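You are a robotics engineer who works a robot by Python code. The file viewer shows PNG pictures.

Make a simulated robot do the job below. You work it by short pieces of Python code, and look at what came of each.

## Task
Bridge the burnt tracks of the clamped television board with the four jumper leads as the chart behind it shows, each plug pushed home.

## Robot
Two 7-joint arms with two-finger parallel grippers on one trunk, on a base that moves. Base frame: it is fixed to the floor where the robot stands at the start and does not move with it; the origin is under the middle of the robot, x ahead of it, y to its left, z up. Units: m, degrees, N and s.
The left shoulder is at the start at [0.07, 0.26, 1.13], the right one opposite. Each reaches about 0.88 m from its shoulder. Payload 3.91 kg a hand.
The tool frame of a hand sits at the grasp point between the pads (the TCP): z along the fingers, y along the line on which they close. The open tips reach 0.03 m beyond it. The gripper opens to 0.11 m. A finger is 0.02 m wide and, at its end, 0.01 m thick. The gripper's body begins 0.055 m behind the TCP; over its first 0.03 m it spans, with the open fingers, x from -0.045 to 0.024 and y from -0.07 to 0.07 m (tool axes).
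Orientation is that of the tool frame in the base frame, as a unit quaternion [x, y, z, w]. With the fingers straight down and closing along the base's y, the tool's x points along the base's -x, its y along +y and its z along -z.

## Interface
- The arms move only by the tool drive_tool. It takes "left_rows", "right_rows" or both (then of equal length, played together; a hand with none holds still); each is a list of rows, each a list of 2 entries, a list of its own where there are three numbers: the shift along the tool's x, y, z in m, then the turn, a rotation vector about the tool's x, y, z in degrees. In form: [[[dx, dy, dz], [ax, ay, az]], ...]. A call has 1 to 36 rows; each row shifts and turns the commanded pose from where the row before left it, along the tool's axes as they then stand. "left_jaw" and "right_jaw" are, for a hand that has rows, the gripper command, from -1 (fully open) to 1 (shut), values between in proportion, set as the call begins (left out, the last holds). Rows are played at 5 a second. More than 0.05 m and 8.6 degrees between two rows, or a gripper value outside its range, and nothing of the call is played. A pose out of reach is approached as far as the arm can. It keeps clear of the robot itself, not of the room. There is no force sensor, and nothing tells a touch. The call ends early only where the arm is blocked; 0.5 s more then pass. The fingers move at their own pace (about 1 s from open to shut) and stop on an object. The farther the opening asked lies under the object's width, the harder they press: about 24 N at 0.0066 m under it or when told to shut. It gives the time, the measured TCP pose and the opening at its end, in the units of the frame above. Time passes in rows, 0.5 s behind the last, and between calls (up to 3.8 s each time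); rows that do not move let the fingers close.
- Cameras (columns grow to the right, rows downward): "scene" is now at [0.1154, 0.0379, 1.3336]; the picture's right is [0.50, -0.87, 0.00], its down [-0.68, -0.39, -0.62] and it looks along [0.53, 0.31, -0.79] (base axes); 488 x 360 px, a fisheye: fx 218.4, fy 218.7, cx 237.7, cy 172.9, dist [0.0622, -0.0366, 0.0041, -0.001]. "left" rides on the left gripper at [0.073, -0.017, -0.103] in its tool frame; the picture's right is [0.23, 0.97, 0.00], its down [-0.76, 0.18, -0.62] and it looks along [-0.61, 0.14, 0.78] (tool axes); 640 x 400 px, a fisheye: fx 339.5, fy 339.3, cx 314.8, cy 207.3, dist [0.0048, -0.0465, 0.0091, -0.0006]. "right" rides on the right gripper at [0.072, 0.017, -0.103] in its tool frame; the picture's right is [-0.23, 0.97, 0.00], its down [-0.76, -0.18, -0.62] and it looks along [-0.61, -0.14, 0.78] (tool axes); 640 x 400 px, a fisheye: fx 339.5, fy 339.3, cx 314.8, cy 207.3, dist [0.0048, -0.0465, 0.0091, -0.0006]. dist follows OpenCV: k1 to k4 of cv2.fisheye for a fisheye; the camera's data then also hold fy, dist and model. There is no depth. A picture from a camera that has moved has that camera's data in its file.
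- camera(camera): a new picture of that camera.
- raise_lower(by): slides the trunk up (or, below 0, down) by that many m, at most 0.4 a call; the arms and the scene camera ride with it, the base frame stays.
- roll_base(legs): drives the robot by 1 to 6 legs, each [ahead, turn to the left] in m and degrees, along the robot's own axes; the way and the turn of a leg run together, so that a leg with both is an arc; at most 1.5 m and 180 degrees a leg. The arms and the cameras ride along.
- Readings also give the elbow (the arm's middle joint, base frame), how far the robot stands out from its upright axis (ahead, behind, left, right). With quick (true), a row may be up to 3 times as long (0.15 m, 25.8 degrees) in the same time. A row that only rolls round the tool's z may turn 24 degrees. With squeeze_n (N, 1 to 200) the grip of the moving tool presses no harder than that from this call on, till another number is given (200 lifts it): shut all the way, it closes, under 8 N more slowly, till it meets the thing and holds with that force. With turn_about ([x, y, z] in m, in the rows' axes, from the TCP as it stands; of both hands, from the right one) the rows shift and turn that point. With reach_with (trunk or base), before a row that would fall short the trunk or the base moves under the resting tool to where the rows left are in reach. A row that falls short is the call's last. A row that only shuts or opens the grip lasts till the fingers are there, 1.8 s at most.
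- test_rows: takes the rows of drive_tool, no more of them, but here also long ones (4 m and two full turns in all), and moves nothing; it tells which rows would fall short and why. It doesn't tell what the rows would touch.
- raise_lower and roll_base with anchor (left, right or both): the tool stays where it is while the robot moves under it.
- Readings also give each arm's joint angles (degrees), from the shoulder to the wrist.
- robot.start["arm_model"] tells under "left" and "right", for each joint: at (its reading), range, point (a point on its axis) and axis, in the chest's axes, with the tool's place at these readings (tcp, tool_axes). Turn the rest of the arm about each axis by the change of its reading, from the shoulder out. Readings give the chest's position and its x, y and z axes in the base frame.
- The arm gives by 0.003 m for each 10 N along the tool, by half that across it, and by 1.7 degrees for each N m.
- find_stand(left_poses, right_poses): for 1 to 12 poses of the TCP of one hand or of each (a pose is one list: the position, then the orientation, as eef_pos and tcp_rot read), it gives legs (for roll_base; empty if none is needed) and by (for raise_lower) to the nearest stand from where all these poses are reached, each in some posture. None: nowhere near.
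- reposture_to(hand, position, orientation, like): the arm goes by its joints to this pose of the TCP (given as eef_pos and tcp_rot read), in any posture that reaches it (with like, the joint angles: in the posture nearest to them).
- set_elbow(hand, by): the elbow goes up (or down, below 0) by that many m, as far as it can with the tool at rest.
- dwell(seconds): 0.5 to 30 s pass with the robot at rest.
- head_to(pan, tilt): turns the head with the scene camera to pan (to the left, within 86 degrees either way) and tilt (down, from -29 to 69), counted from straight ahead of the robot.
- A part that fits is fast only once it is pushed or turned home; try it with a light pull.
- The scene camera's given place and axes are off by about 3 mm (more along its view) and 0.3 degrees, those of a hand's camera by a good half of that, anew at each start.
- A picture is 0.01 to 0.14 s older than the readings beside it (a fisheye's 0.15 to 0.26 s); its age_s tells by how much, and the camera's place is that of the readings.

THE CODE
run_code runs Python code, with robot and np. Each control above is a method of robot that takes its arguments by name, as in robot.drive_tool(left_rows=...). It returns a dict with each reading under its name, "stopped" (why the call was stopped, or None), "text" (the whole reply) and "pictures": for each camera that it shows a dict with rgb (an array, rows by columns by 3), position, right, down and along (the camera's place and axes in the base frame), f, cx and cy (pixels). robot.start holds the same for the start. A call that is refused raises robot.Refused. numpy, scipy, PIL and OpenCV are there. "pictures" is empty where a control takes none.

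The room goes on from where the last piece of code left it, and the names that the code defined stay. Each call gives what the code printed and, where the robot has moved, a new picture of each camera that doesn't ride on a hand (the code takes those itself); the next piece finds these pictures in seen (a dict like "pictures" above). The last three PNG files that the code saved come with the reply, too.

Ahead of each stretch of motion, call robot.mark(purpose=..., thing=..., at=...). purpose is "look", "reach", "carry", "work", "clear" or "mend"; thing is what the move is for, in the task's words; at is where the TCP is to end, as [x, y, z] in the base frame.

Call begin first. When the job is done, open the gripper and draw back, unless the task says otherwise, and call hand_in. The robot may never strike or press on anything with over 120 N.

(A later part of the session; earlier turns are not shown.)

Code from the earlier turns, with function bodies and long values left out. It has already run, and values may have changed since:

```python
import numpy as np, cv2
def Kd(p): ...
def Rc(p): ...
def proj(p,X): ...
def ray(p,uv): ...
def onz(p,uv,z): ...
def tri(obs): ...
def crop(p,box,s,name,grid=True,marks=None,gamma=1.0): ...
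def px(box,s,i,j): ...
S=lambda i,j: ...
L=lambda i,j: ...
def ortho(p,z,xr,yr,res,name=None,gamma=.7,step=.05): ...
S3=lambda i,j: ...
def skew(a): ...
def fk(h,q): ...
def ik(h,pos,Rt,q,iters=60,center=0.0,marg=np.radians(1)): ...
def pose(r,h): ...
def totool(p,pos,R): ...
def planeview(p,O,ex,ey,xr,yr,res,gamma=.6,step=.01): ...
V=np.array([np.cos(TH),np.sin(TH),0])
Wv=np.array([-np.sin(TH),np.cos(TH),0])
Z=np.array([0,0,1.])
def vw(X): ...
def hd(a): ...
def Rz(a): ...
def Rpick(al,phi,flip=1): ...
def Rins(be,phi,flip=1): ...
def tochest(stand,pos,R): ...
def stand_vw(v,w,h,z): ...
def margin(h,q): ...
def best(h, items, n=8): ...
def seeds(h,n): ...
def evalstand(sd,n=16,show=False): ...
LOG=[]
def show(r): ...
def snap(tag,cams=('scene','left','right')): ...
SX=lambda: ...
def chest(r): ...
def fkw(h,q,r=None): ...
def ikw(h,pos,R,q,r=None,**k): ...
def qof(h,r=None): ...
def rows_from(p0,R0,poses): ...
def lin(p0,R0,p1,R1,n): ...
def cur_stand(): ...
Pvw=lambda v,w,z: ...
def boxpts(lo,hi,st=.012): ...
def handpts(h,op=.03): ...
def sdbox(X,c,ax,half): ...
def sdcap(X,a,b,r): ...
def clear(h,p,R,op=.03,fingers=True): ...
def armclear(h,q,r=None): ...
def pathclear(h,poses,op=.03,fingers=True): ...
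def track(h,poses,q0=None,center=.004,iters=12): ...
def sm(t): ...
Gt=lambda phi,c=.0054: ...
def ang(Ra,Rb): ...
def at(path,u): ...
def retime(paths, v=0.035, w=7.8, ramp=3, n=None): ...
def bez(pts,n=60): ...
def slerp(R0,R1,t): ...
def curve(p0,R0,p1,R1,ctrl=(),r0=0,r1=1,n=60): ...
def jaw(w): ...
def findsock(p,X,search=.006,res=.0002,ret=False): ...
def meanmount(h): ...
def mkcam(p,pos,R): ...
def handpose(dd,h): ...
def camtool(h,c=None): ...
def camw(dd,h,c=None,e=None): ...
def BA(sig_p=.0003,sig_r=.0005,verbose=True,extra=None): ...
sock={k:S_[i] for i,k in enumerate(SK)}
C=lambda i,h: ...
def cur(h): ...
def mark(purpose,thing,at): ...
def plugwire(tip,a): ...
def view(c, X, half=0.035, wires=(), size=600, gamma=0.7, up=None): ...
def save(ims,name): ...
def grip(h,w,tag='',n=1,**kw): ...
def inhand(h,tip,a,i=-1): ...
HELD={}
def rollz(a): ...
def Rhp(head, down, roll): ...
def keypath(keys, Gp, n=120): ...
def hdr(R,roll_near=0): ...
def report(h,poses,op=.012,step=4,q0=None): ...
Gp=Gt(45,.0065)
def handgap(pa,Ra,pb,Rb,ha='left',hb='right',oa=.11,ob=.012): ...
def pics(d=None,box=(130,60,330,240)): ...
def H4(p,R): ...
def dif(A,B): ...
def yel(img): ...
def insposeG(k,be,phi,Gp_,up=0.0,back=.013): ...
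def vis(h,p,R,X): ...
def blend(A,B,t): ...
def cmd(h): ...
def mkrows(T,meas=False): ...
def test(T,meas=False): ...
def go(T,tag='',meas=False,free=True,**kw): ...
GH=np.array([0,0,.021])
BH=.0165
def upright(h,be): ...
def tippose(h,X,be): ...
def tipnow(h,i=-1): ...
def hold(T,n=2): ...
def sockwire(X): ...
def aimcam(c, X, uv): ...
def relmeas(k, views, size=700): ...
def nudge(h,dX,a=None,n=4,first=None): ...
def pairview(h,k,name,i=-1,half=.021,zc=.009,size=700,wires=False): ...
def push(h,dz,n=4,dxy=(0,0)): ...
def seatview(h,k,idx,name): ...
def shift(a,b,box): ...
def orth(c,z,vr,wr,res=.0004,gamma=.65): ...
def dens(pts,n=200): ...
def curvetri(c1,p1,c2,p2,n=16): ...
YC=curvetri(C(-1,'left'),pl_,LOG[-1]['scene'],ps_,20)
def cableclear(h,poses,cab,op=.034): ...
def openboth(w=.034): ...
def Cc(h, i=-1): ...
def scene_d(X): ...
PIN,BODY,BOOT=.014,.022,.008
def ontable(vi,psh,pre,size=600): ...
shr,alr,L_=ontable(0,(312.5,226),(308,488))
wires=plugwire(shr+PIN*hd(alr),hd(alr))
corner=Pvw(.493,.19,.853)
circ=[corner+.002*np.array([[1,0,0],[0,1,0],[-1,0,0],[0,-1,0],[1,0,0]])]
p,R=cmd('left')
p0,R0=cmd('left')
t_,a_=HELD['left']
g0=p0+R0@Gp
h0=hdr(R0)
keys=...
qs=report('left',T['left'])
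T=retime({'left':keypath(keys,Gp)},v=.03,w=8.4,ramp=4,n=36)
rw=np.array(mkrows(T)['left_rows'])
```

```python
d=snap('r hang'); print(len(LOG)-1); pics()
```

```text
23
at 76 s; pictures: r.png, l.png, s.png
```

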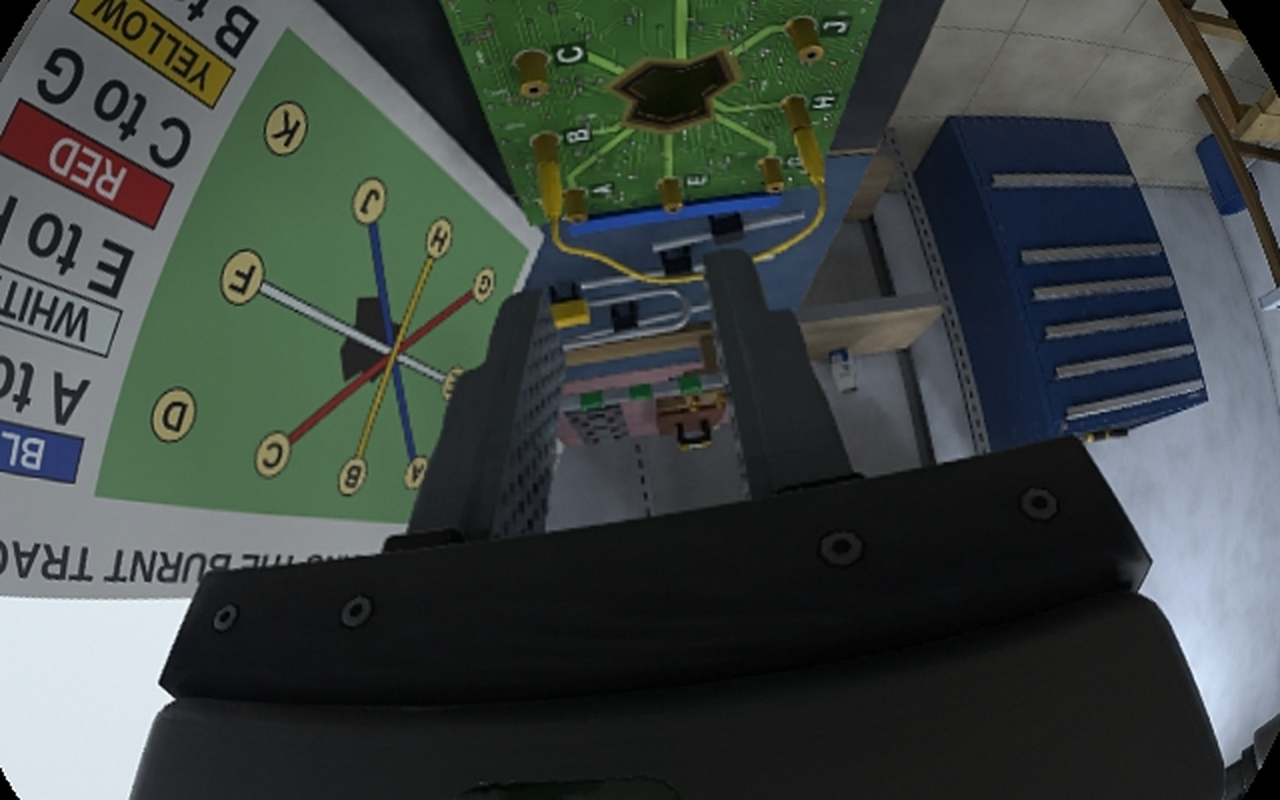

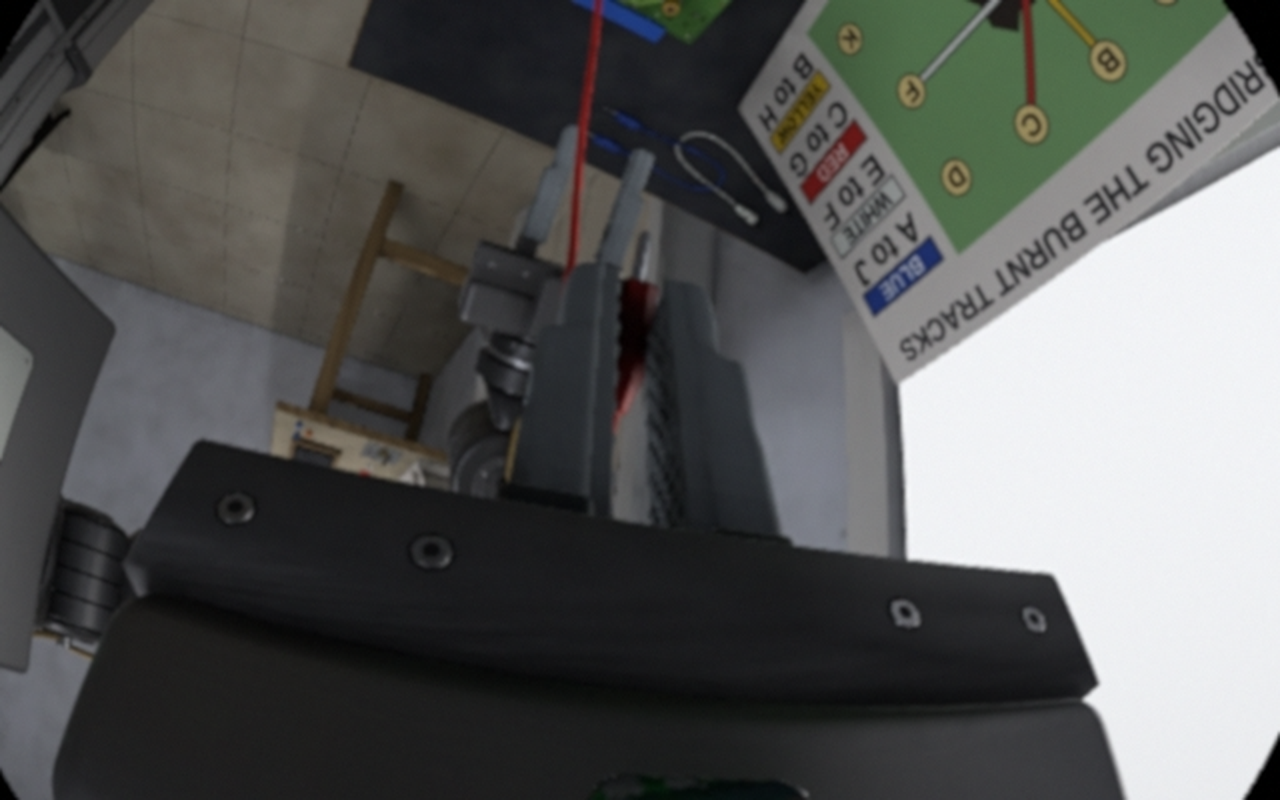

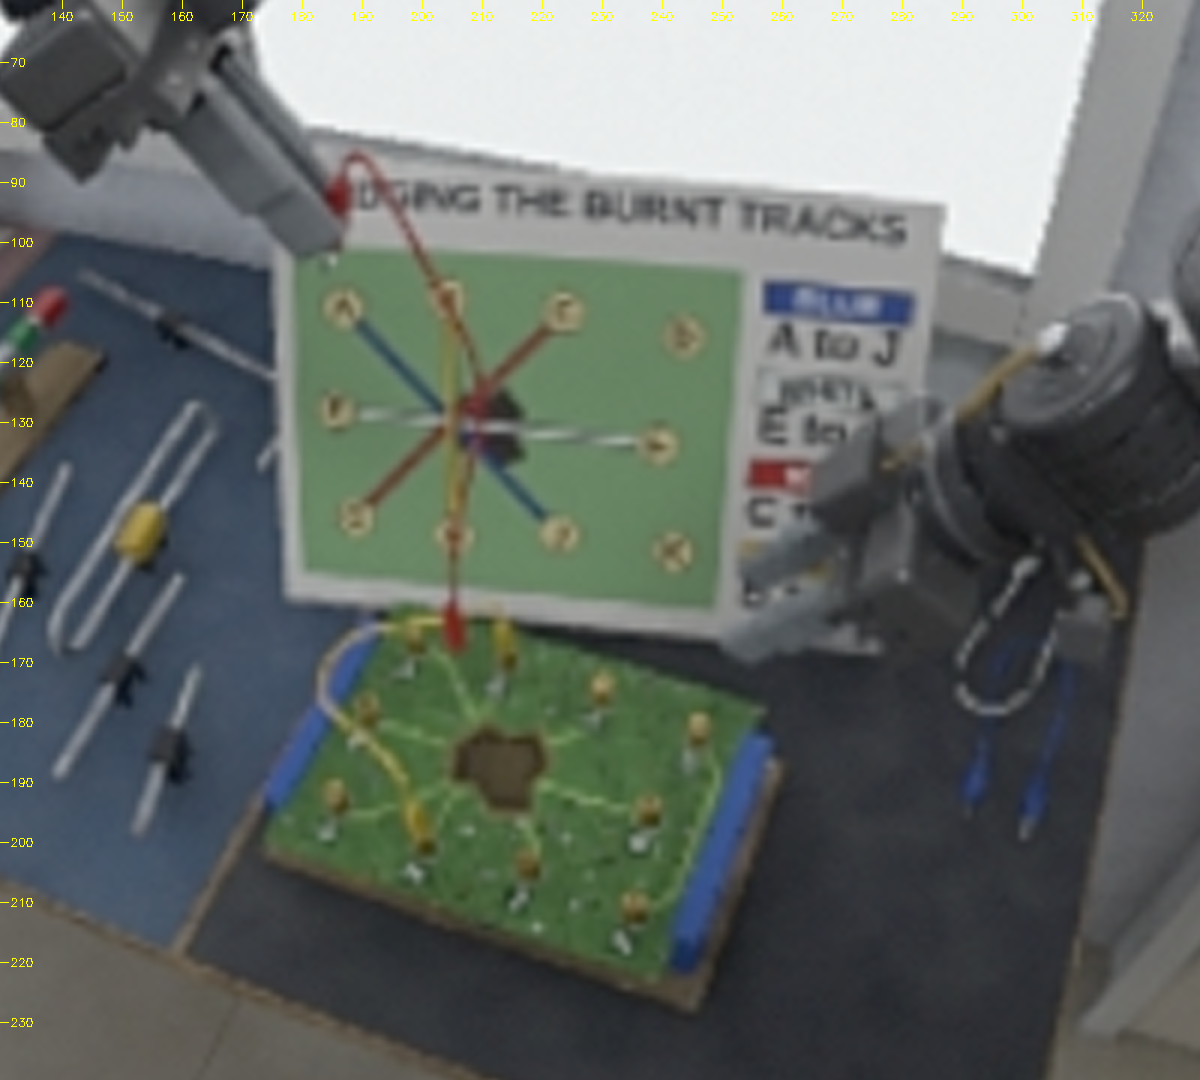

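```python
cs=LOG[-1]['scene']; cl=Cc('left')
dS=ray(cs,px((130,60),6,455,645))[0]
for z in [1.0,1.02,1.03,1.04]:
    X=cs['position']+dS*(z-cs['position'][2])/dS[2]; print(z,vw(X),proj(Cc('right'),X).round(0)*2,proj(cl,X+.08*Z).round(0)*2,proj(cl,X+.03*Z).round(0)*2)
crop(LOG[-1]['right'],(330,110,440,250),7,'r.png',gamma=.55)
crop(cs,(190,145,225,180),20,'s.png',gamma=.75)
for br in [80,95,110]:
  for bl in [-35,-50,-65]:
    pl,Rl=insposeG('G',bl,45,Gp,.02); pr,Rr=insposeG('C',br,50,GH,.02)
    print(bl,br,'C in left',vis('left',pl,Rl,sock['C']),'G in right',vis('right',pr,Rr,sock['G']),'gap',handgap(pl,Rl,pr,Rr,oa=.012),cableclear('left',[(pl-.02*Z,Rl)],YC,.012))
```

```text
1.0 [0.572 0.078] [[774. 370.]] [[630.  -0.]] [[642. -50.]]
1.02 [0.56 0.07] [[814. 406.]] [[586.  24.]] [[604. -32.]]
1.03 [0.554 0.066] [[836. 426.]] [[562.  38.]] [[584. -22.]]
1.04 [0.548 0.061] [[858. 446.]] [[538.  54.]] [[562. -10.]]
-35 80 C in left [[265. 169.]] G in right [[513. 131.]] gap 0.144 [0.036]
-50 80 C in left [[311. 178.]] G in right [[513. 131.]] gap 0.144 [0.032]
-65 80 C in left [[357. 185.]] G in right [[513. 131.]] gap 0.14 [0.027]
-35 95 C in left [[265. 169.]] G in right [[469. 151.]] gap 0.143 [0.036]
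-50 95 C in left [[311. 178.]] G in right [[469. 151.]] gap 0.144 [0.032]
-65 95 C in left [[357. 185.]] G in right [[469. 151.]] gap 0.141 [0.027]
-35 110 C in left [[265. 169.]] G in right [[424. 167.]] gap 0.144 [0.036]
-50 110 C in left [[311. 178.]] G in right [[424. 167.]] gap 0.147 [0.032]
-65 110 C in left [[357. 185.]] G in right [[424. 167.]] gap 0.143 [0.027]
at 76 s; pictures: r.png, s.png
```

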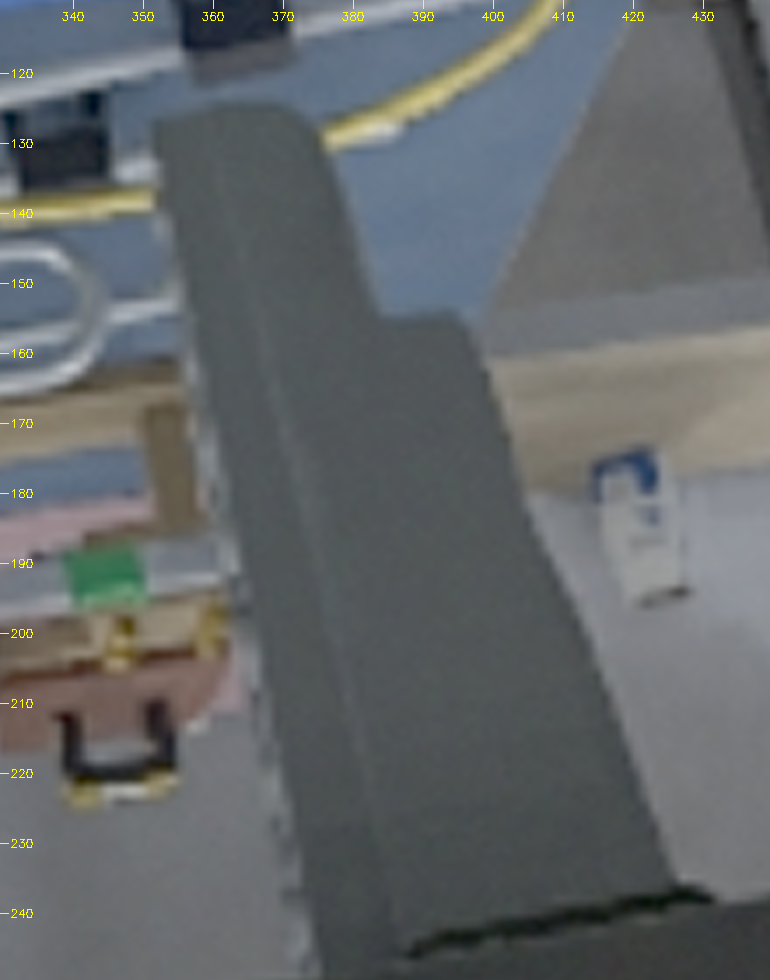

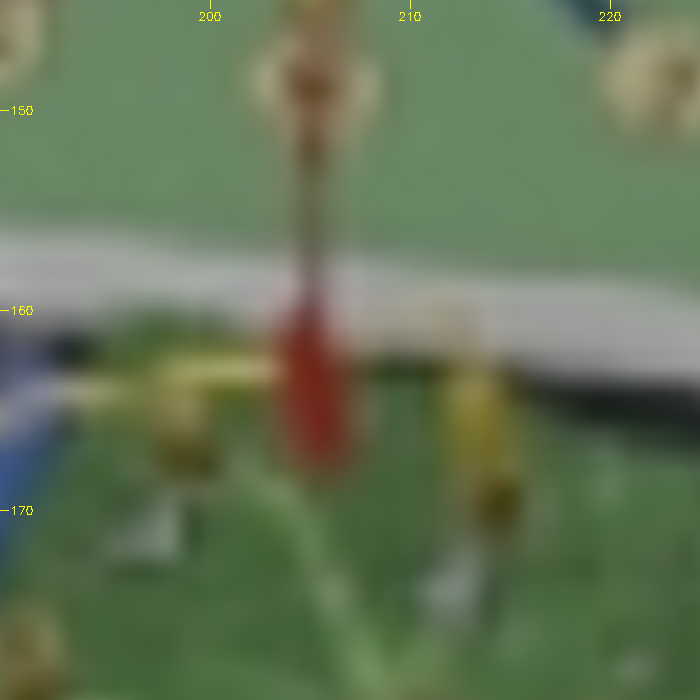

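```python
dS=ray(cs,(205.6,167.0))[0]; shH=cs['position']+dS*(1.005-cs['position'][2])/dS[2]; print(shH.round(4))
br=92; Rr=Rins(br+22.3,50); b=hd(br+22.3); pr=shH+BH*Z-Rr@GH
p0,R0=cmd('right')
T=hold(retime({'right':curve(p0,R0,pr-.06*b,Rr,[pr-.095*b],0,.8)},v=.022,ramp=2))
report('right',T['right'],.045); print(min(handgap(*cur('left'),p,R,oa=.012,ob=.045) for p,R in T['right']))
mark('reach','second plug of the red jumper lead',pr)
r=go(T,'r2 pre',right_jaw=jaw(.045))
VW=[]; save([view(Cc('right'),shH+.01*Z,.04,gamma=.6),view(LOG[-1]['scene'],shH+.01*Z,.04)],'r.png')
```

```text
[0.4986 0.2863 1.005 ]
right n 9 err 0.0 margin 17.2
[[  86.   50. -106.  123.  -35.  -14.   88.]
 [  86.   37. -105.  127.  -38.  -28.  104.]
 [  86.   34. -105.  125.  -39.  -29.  106.]]
{'table': 0.207, 'board': 0.147, 'chart': 0.185, 'wall': 0.25, 'rods': 0.299, 'sock': 0.125} {'table': 0.322, 'board': 0.266, 'chart': 0.241, 'wall': 0.13, 'rods': 0.459, 'sock': 0.265}
0.156
t 77.7 stopped None base [0.206, -0.1239, 54.7] chest [0.2089, -0.1238, 1.331]
  left [0.4887, 0.3238, 1.2692] [0.397, 0.886, -0.097, 0.219] 0.0089 [110.3, 18.5, -88.4, 89.0, -71.3, 32.0, 68.5]
  right [0.5301, 0.2194, 1.039] [0.79, -0.509, -0.288, -0.184] 0.045 [85.6, 33.7, -104.6, 124.9, -38.8, -29.1, 106.0]
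LOG 24
   right to aim [ 1.21 -0.95  0.19] [-0.21 -0.01  0.12] to cmd [ 1.21 -0.95  0.19] [-0.21 -0.01  0.12]
at 78 s; pictures: scene, r.png
```

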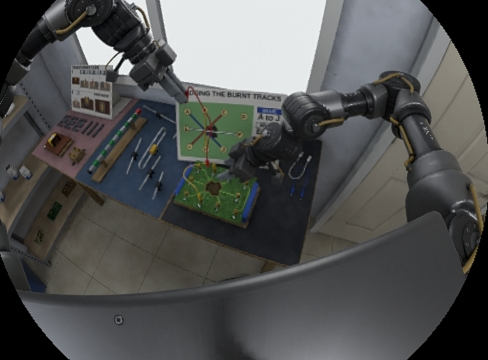

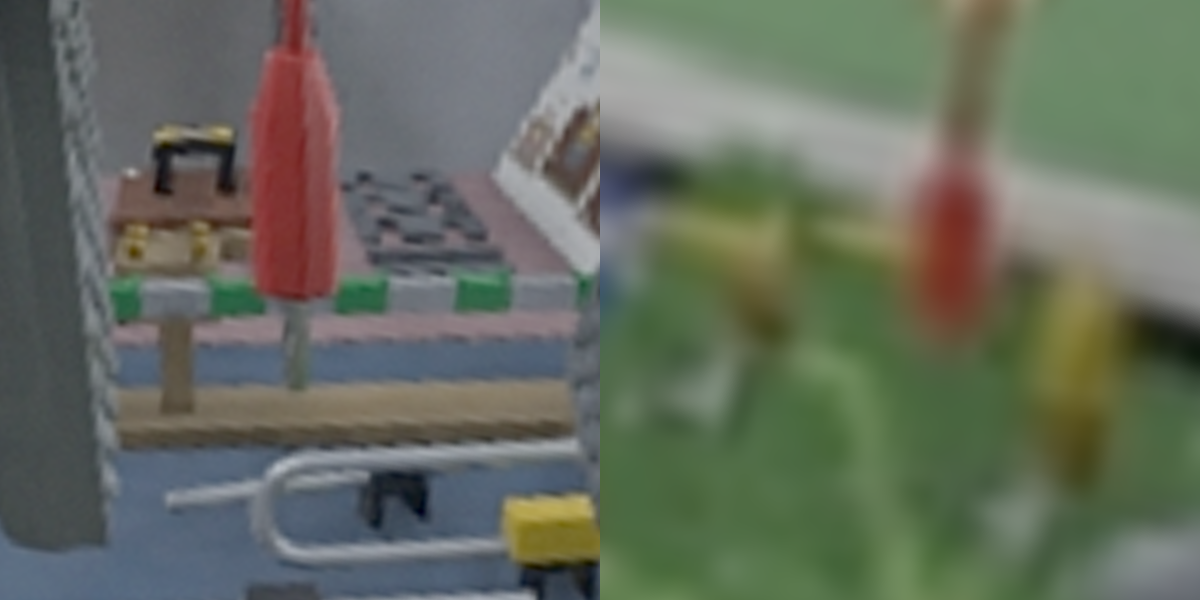

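```python
def hangtri(v1,s1,r1,v2,s2,r2,size=600):
    f=lambda vi,q:(VW[vi][0],VW[vi][1](q[0]%size,q[1]))
    s,e=tri([f(v1,s1),f(v2,s2)]); r_,e2=tri([f(v1,r1),f(v2,r2)]); a=s-r_; print(s.round(4),vw(s),e,e2,'len',np.linalg.norm(a).round(4),(a/np.linalg.norm(a)).round(3)); return s,a/np.linalg.norm(a)
shH,aH=hangtri(0,(295,293),(294,52),1,(947,312),(958,170))
d=snap('r2 pre b'); wires=plugwire(shH+PIN*-Z,-Z)
VW=[]; save([view(Cc('right'),shH+.01*Z,.04,wires,gamma=.6),view(LOG[-1]['scene'],shH+.01*Z,.04,wires)],'r.png')
```

```text
[0.5007 0.2786 1.0181] [0.569 0.068] [-0.   0.  -0.   0.3] [-0.1  0.1 -0.1  0.4] len 0.0308 [-0.011  0.038 -0.999]
at 78 s; pictures: r.png
```

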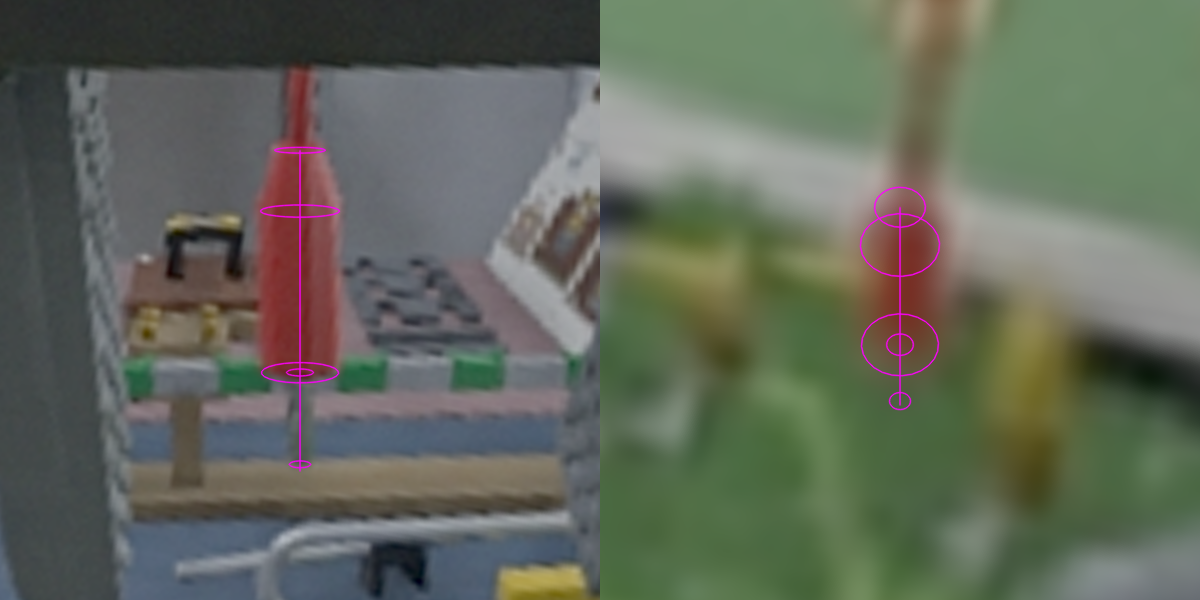

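```python
pr=shH+BH*Z-Rr@GH
p0,R0=cmd('right')
T=hold(retime({'right':curve(p0,R0,pr,Rr,[pr-.03*b],0,.8)},v=.018,ramp=2))
r=go(T,'r2 at')
VW=[]; save([view(Cc('right'),shH+.01*Z,.04,wires,gamma=.6),view(LOG[-1]['scene'],shH+.01*Z,.04,wires)],'r.png')
```

```text
t 79.4 stopped None base [0.206, -0.1239, 54.7] chest [0.2078, -0.1248, 1.3267]
  left [0.4886, 0.3241, 1.2692] [0.397, 0.886, -0.097, 0.219] 0.0089 [110.7, 18.4, -88.3, 88.7, -71.5, 32.4, 68.4]
  right [0.5064, 0.2671, 1.0506] [0.79, -0.51, -0.286, -0.183] 0.045 [88.6, 25.7, -103.7, 118.1, -40.6, -26.0, 110.6]
LOG 26
   right to aim [0.72 0.65 0.24] [-0.16 -0.11  0.16] to cmd [0.72 0.65 0.24] [-0.16 -0.11  0.16]
at 79 s; pictures: scene, r.png
```

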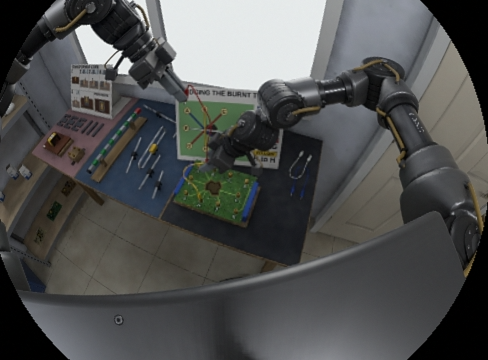

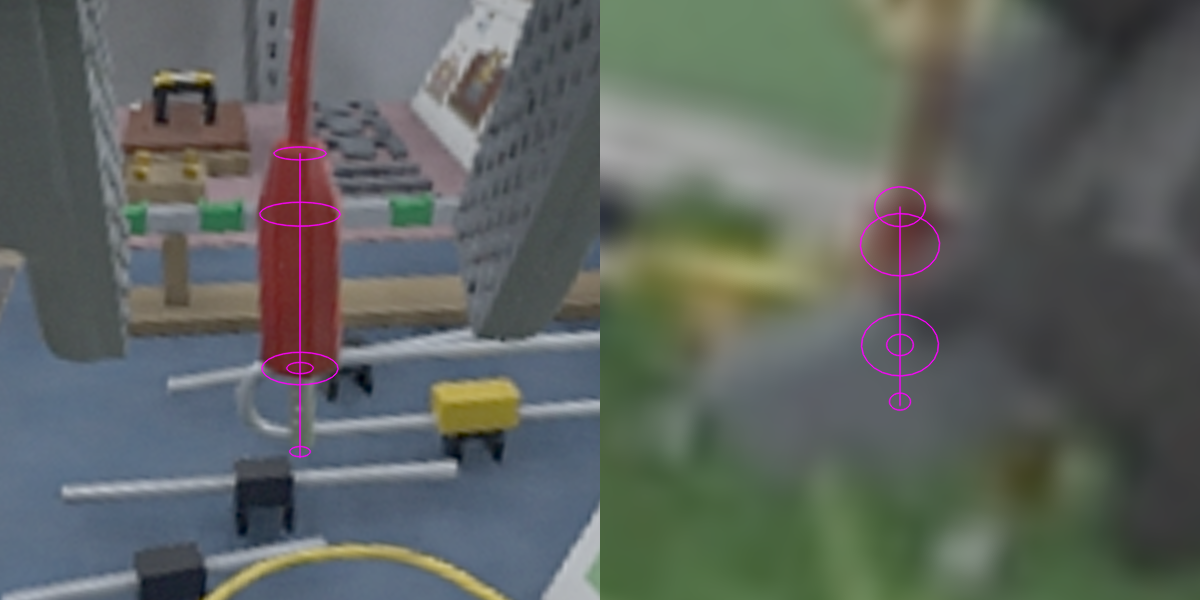

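```python
r=grip('right',0,'r2 closed',n=2)
p0,R0=cmd('right'); aH=np.array([-.011,.03,-1]); aH/=np.linalg.norm(aH); t_=R0.T@(shH+.0005*Z+PIN*aH-p0); a_=R0.T@aH; t_[1]=0; a_[1]=0; HELD['right']=(t_,a_/np.linalg.norm(a_))
HELD['left']=(HELD['left'][0],HELD['left'][1]/np.linalg.norm(HELD['left'][1])); print(HELD)
VW=[]; save([view(Cc('right'),shH+.01*Z,.04,wires,gamma=.6)],'r.png')
pl,Rl=tippose('left',sock['G']+.008*Z,-18); pr,Rr=tippose('right',sock['C']+.008*Z,92)
p0,R0=cmd('left'); PL=curve(p0,R0,pl,Rl,[p0-.09*Z-.03*V+.04*Wv,pl+.12*Z],0,.75)
p0,R0=cmd('right'); PR=curve(p0,R0,pr,Rr,[p0+.04*V-.02*Wv,pr+.13*Z,pr+.06*Z],0,.7)
T=hold(retime({'left':PL,'right':PR},v=.024,ramp=4))
ql=report('left',T['left']); qr=report('right',T['right'])
gap=min(handgap(*a,*b,oa=.012) for a,b in zip(T['left'],T['right'])); print('gap',gap,'dist',[round(float(np.linalg.norm(a[0]+a[1]@HELD['left'][0]-b[0]-b[1]@HELD['right'][0])),3) for a,b in zip(T['left'],T['right'])])
print(cableclear('left',T['left'],YC,.012)); print(test(T))
```

```text
t 80.6 stopped None base [0.206, -0.1239, 54.7] chest [0.2077, -0.1247, 1.3267]
  left [0.4885, 0.3242, 1.2692] [0.397, 0.886, -0.097, 0.219] 0.0089 [110.7, 18.4, -88.3, 88.7, -71.5, 32.4, 68.4]
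  right [0.506, 0.267, 1.051] [0.79, -0.51, -0.286, -0.183] 0.0096 [88.6, 25.7, -103.6, 118.1, -40.7, -26.0, 110.7]
LOG 27
{'right': (array([0.0190098 , 0.        , 0.04427973]), array([0.61729073, 0.        , 0.78673512])), 'left': (array([0.01315237, 0.        , 0.04570815]), array([0.70699911, 0.        , 0.70721444]))}
left n 22 err 0.0 margin 13.1
[[111.  19. -89.  89. -71.  33.  69.]
 [102.  29. -87. 104. -62.  16.  85.]
 [ 91.  37. -90. 117. -52.  -7.  97.]
 [ 76.  41. -94. 121. -39. -29.  97.]
 [ 62.  41. -95. 115. -23. -34.  81.]
 [ 59.  41. -96. 112. -20. -33.  77.]
 [ 59.  41. -95. 112. -20. -33.  77.]]
{'table': 0.092, 'board': 0.032, 'chart': 0.203, 'wall': 0.363, 'rods': 0.107, 'sock': 0.021} {'table': 0.197, 'board': 0.17, 'chart': 0.339, 'wall': 0.396, 'rods': 0.185, 'sock': 0.167}
right n 22 err 0.0 margin 25.9
[[  88.   26. -104.  118.  -41.  -26.  110.]
 [  88.   30. -103.  116.  -40.  -22.  106.]
 [  87.   33. -104.  112.  -38.  -18.   99.]
 [  82.   34. -104.  107.  -35.  -17.   93.]
 [  75.   33. -105.  101.  -30.  -17.   85.]
 [  73.   32. -104.   99.  -29.  -17.   83.]
 [  73.   33. -104.   99.  -29.  -17.   83.]]
{'table': 0.095, 'board': 0.035, 'chart': 0.106, 'wall': 0.28, 'rods': 0.224, 'sock': 0.022} {'table': 0.215, 'board': 0.156, 'chart': 0.163, 'wall': 0.129, 'rods': 0.37, 'sock': 0.151}
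gap 0.09 dist [0.222, 0.216, 0.205, 0.191, 0.179, 0.17, 0.164, 0.161, 0.16, 0.16, 0.162, 0.164, 0.166, 0.168, 0.17, 0.171, 0.172, 0.172, 0.172, 0.172, 0.172, 0.172]
[0.31, 0.304, 0.29, 0.27, 0.249, 0.228, 0.206, 0.185, 0.164, 0.143, 0.122, 0.101, 0.081, 0.061, 0.043, 0.029, 0.018, 0.02, 0.024, 0.024, 0.024, 0.024]
every row is in reach
at 81 s; pictures: scene, r.png
```

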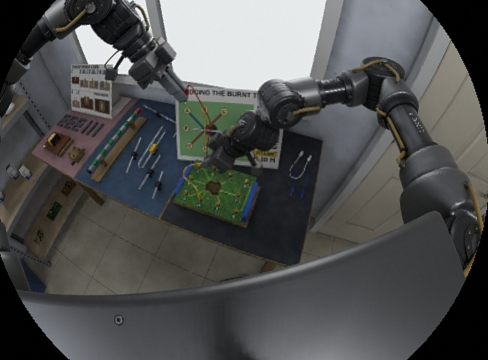

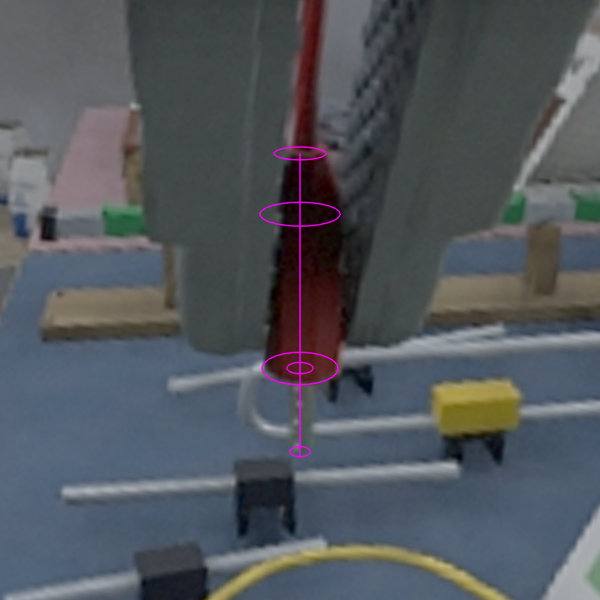

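```python
mark('carry','red jumper lead',pl)
r=go(T,'r hover')
VW=[]; pairview('left','G','l.png',half=.028,zc=.015); pairview('right','C','r.png',half=.028,zc=.015)
crop(LOG[-1]['scene'],(150,140,270,235),10,'s.png',gamma=.7)
```

```text
t 85.1 stopped None base [0.206, -0.1239, 54.7] chest [0.208, -0.1244, 1.3273]
  left [0.4076, 0.3406, 0.9204] [-0.035, 0.924, 0.013, 0.381] 0.0089 [55.9, 41.0, -91.2, 111.6, -22.0, -33.1, 75.6]
  right [0.5973, 0.2708, 0.9264] [0.794, -0.511, -0.275, -0.179] 0.0096 [74.9, 31.9, -108.0, 99.1, -26.0, -16.7, 83.9]
LOG 28
   left to aim [ 0.87 -0.28 -0.36] [-0.22 -0.03  0.03] to cmd [ 0.87 -0.28 -0.36] [-0.22 -0.03  0.03]
   right to aim [ 0.08  0.49 -0.37] [ 0.27 -0.19  0.24] to cmd [ 0.08  0.49 -0.37] [ 0.27 -0.19  0.24]
at 85 s; pictures: scene, l.png, r.png, s.png
```

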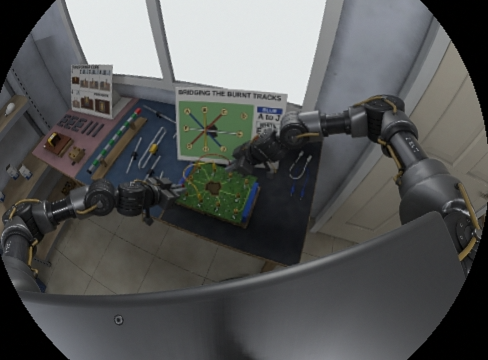

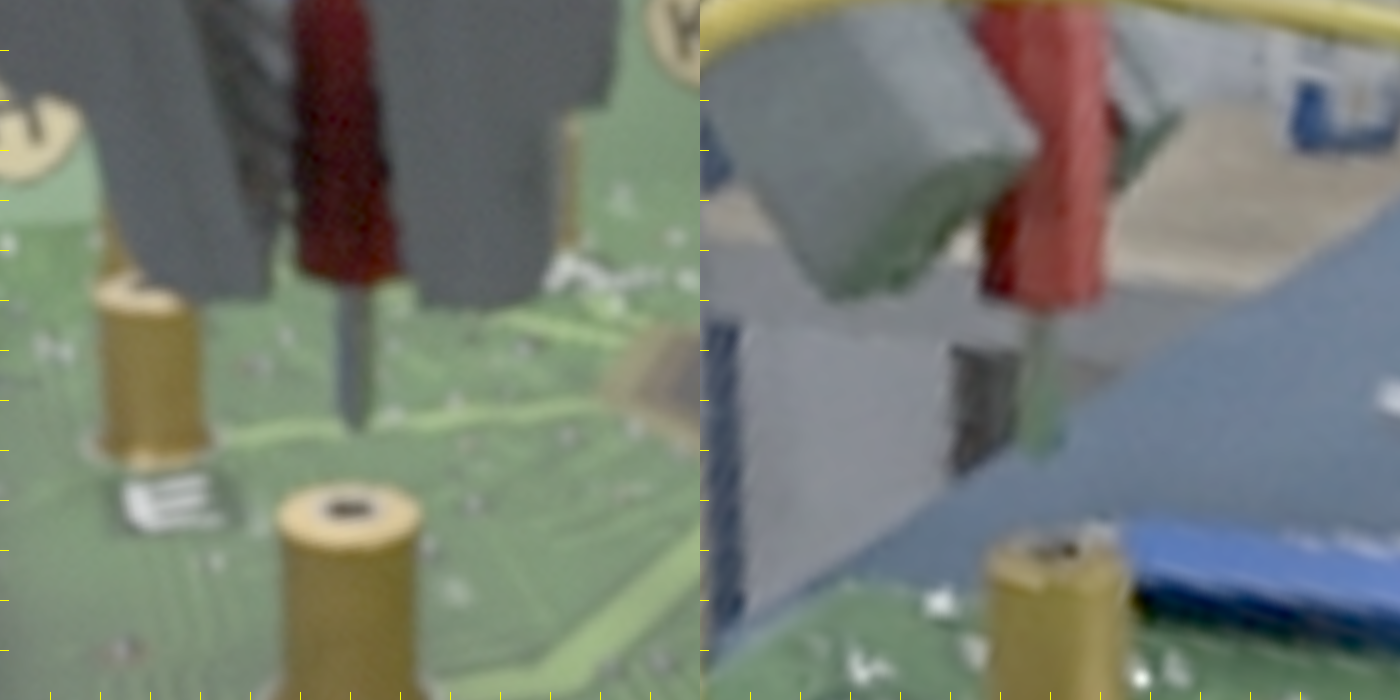

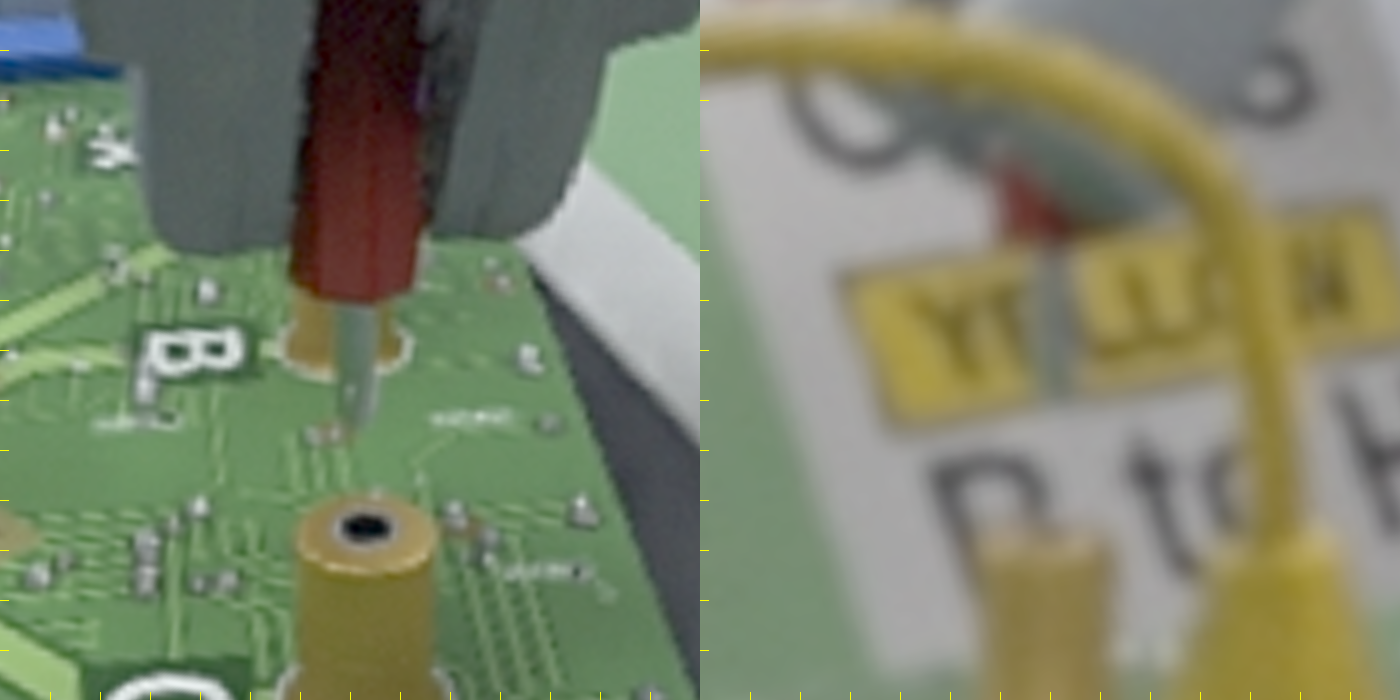

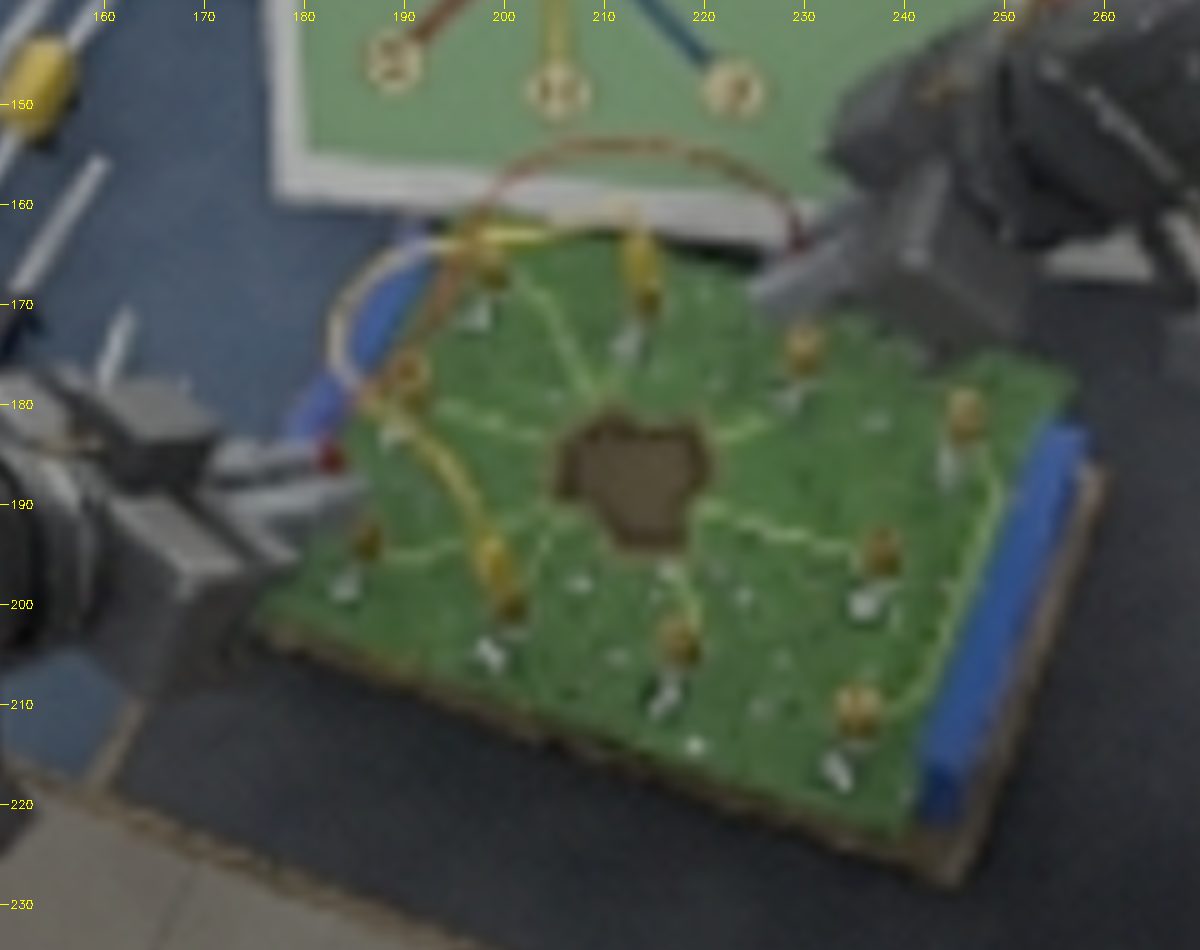

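```python
XL,aL=relmeas('G',[(0,(350,510),(356,432),(354,150)),(1,(1057,551),(1040,460),(1049,50))])
XR,aR=relmeas('C',[(2,(366,527),(357,425),(356,200)),(3,(1046,538),(1057,398),(1055,255))])
def soft(a,f=.7): a=a*np.array([f,f,1]); return a/np.linalg.norm(a)
T=hold({'left':nudge('left',sock['G']+.0015*Z-XL,soft(aL)),'right':nudge('right',sock['C']+.0015*Z-XR,soft(aR))})
r=go(T,'r low',meas=True)
VW=[]; pairview('left','G','l.png'); pairview('right','C','r.png')
```

```text
G tip-socket mm [-1.22 -0.73  7.58] res [-0. -0. -0.  0.] axis [-0.02  -0.012 -1.   ]
C tip-socket mm [-0.44 -0.89 11.03] res [ 0.2 -1.5  0.4  1.3] axis [ 0.006 -0.015 -1.   ]
t 86.4 stopped None base [0.206, -0.1239, 54.7] chest [0.2078, -0.1243, 1.3273]
  left [0.4084, 0.3422, 0.9148] [-0.033, 0.922, 0.017, 0.386] 0.0089 [54.9, 40.9, -91.3, 110.9, -20.1, -33.1, 73.5]
  right [0.5966, 0.2703, 0.9171] [0.793, -0.511, -0.279, -0.179] 0.0096 [73.6, 31.9, -108.1, 98.0, -24.6, -16.5, 82.5]
LOG 29
   left to aim [-1.68  0.27  0.98] [0.11 0.3  0.07] to cmd [-1.07  0.06  0.72] [-0.04  0.28  0.09]
   right to aim [-1.3  -0.27  1.45] [-0.16  0.07 -0.11] to cmd [-1.22  0.11  1.19] [ 0.03 -0.06  0.06]
at 86 s; pictures: scene, l.png, r.png
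```

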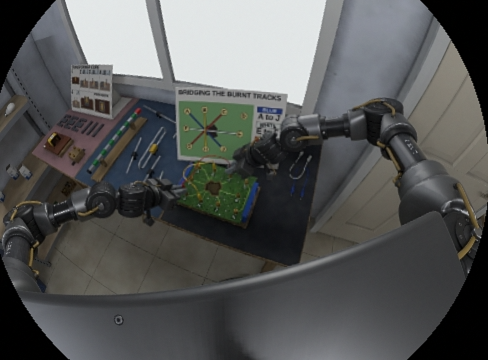

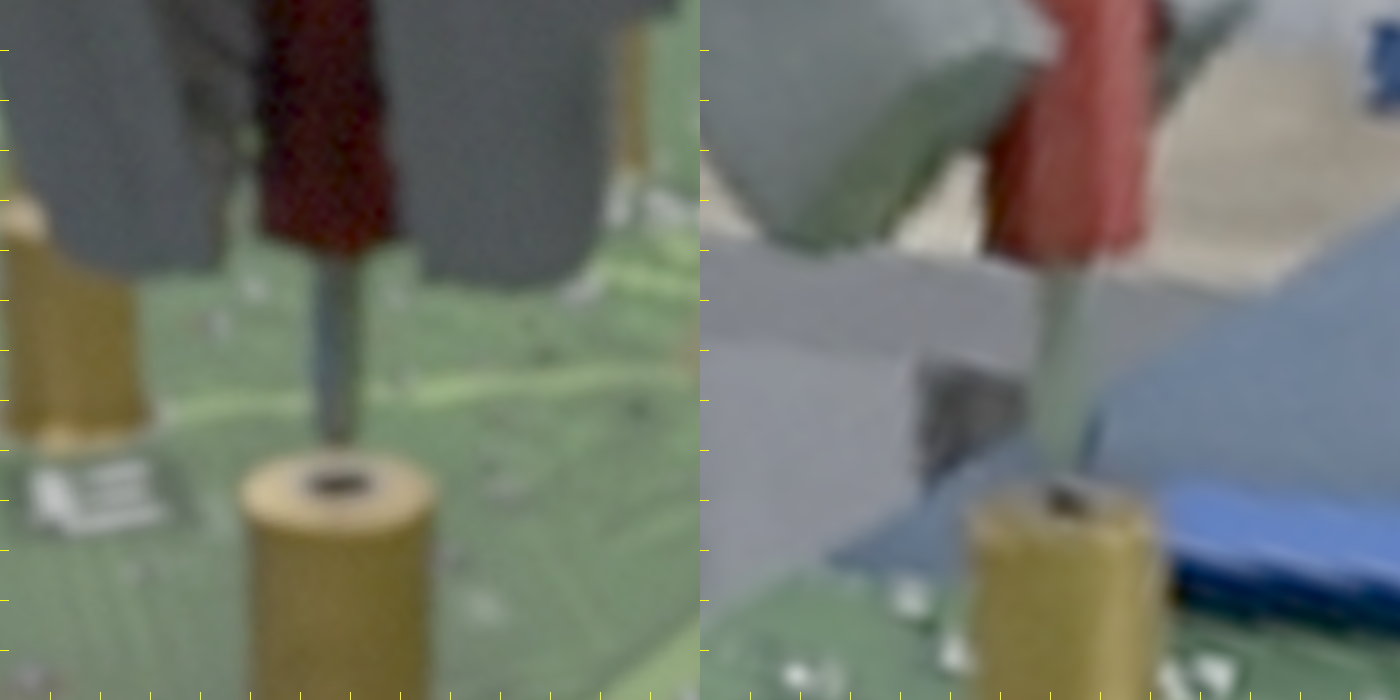

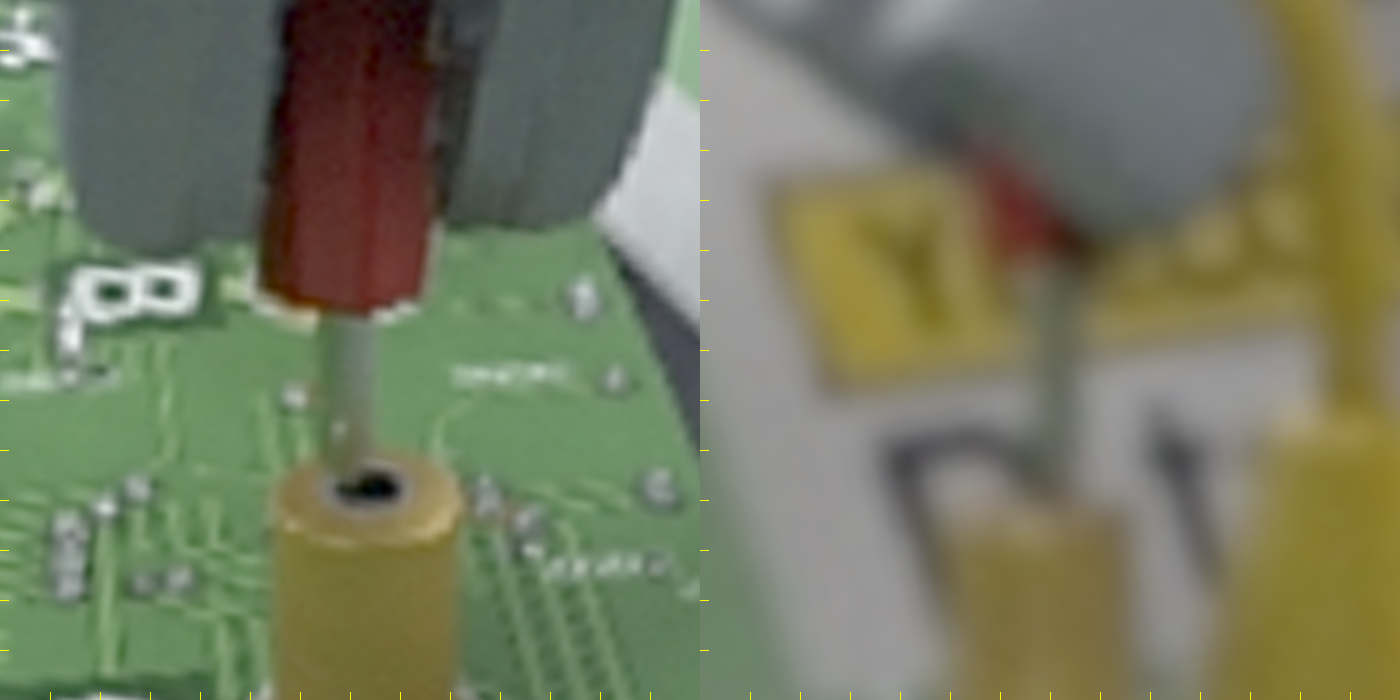

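```python
XL,_=relmeas('G',[(0,(340,485),(339,452),None),(1,(1067,502),(1061,470),None)])
XR,_=relmeas('C',[(2,(368,487),(348,476),None),(3,(1038,513),(1056,490),None)])
dL=sock['G']-XL; dR=sock['C']-XR
T=hold({'left':nudge('left',np.array([dL[0]*.7,dL[1]*.7,dL[2]-.005]),None,4),'right':nudge('right',np.array([dR[0]*.9,dR[1]*.9,0]),None,4)})
mark('work','plugs of the red jumper lead',T['left'][-1][0]-.009*Z)
r=go(T,'r low2',meas=True)
VW=[]; pairview('left','G','l.png'); pairview('right','C','r.png')
```

```text
G tip-socket mm [-0.45 -0.04  2.14] res [ 0.1  0.5  0.1 -0.5] axis None
C tip-socket mm [-0.96 -1.    1.41] res [ 0.1 -0.5  0.1  0.4] axis None
t 87.7 stopped None base [0.206, -0.1239, 54.7] chest [0.2077, -0.1244, 1.3275]
  left [0.4085, 0.3422, 0.9088] [-0.033, 0.921, 0.017, 0.387] 0.0089 [54.8, 40.7, -92.5, 110.0, -18.5, -32.6, 72.7]
  right [0.5993, 0.2718, 0.9154] [0.793, -0.511, -0.279, -0.179] 0.0096 [73.5, 31.9, -108.0, 97.7, -24.5, -16.2, 82.3]
LOG 30
   left to aim [ 0.96 -0.21  1.45] [ 0.06 -0.08 -0.09] to cmd [-0.14 -0.16  2.17] [ 0.02  0.19 -0.  ]
   right to aim [ 0.3 -1.1 -0.3] [-0.11  0.04  0.06] to cmd [-0.92 -0.99  0.9 ] [-0.08 -0.03  0.12]
at 88 s; pictures: scene, l.png, r.png
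```

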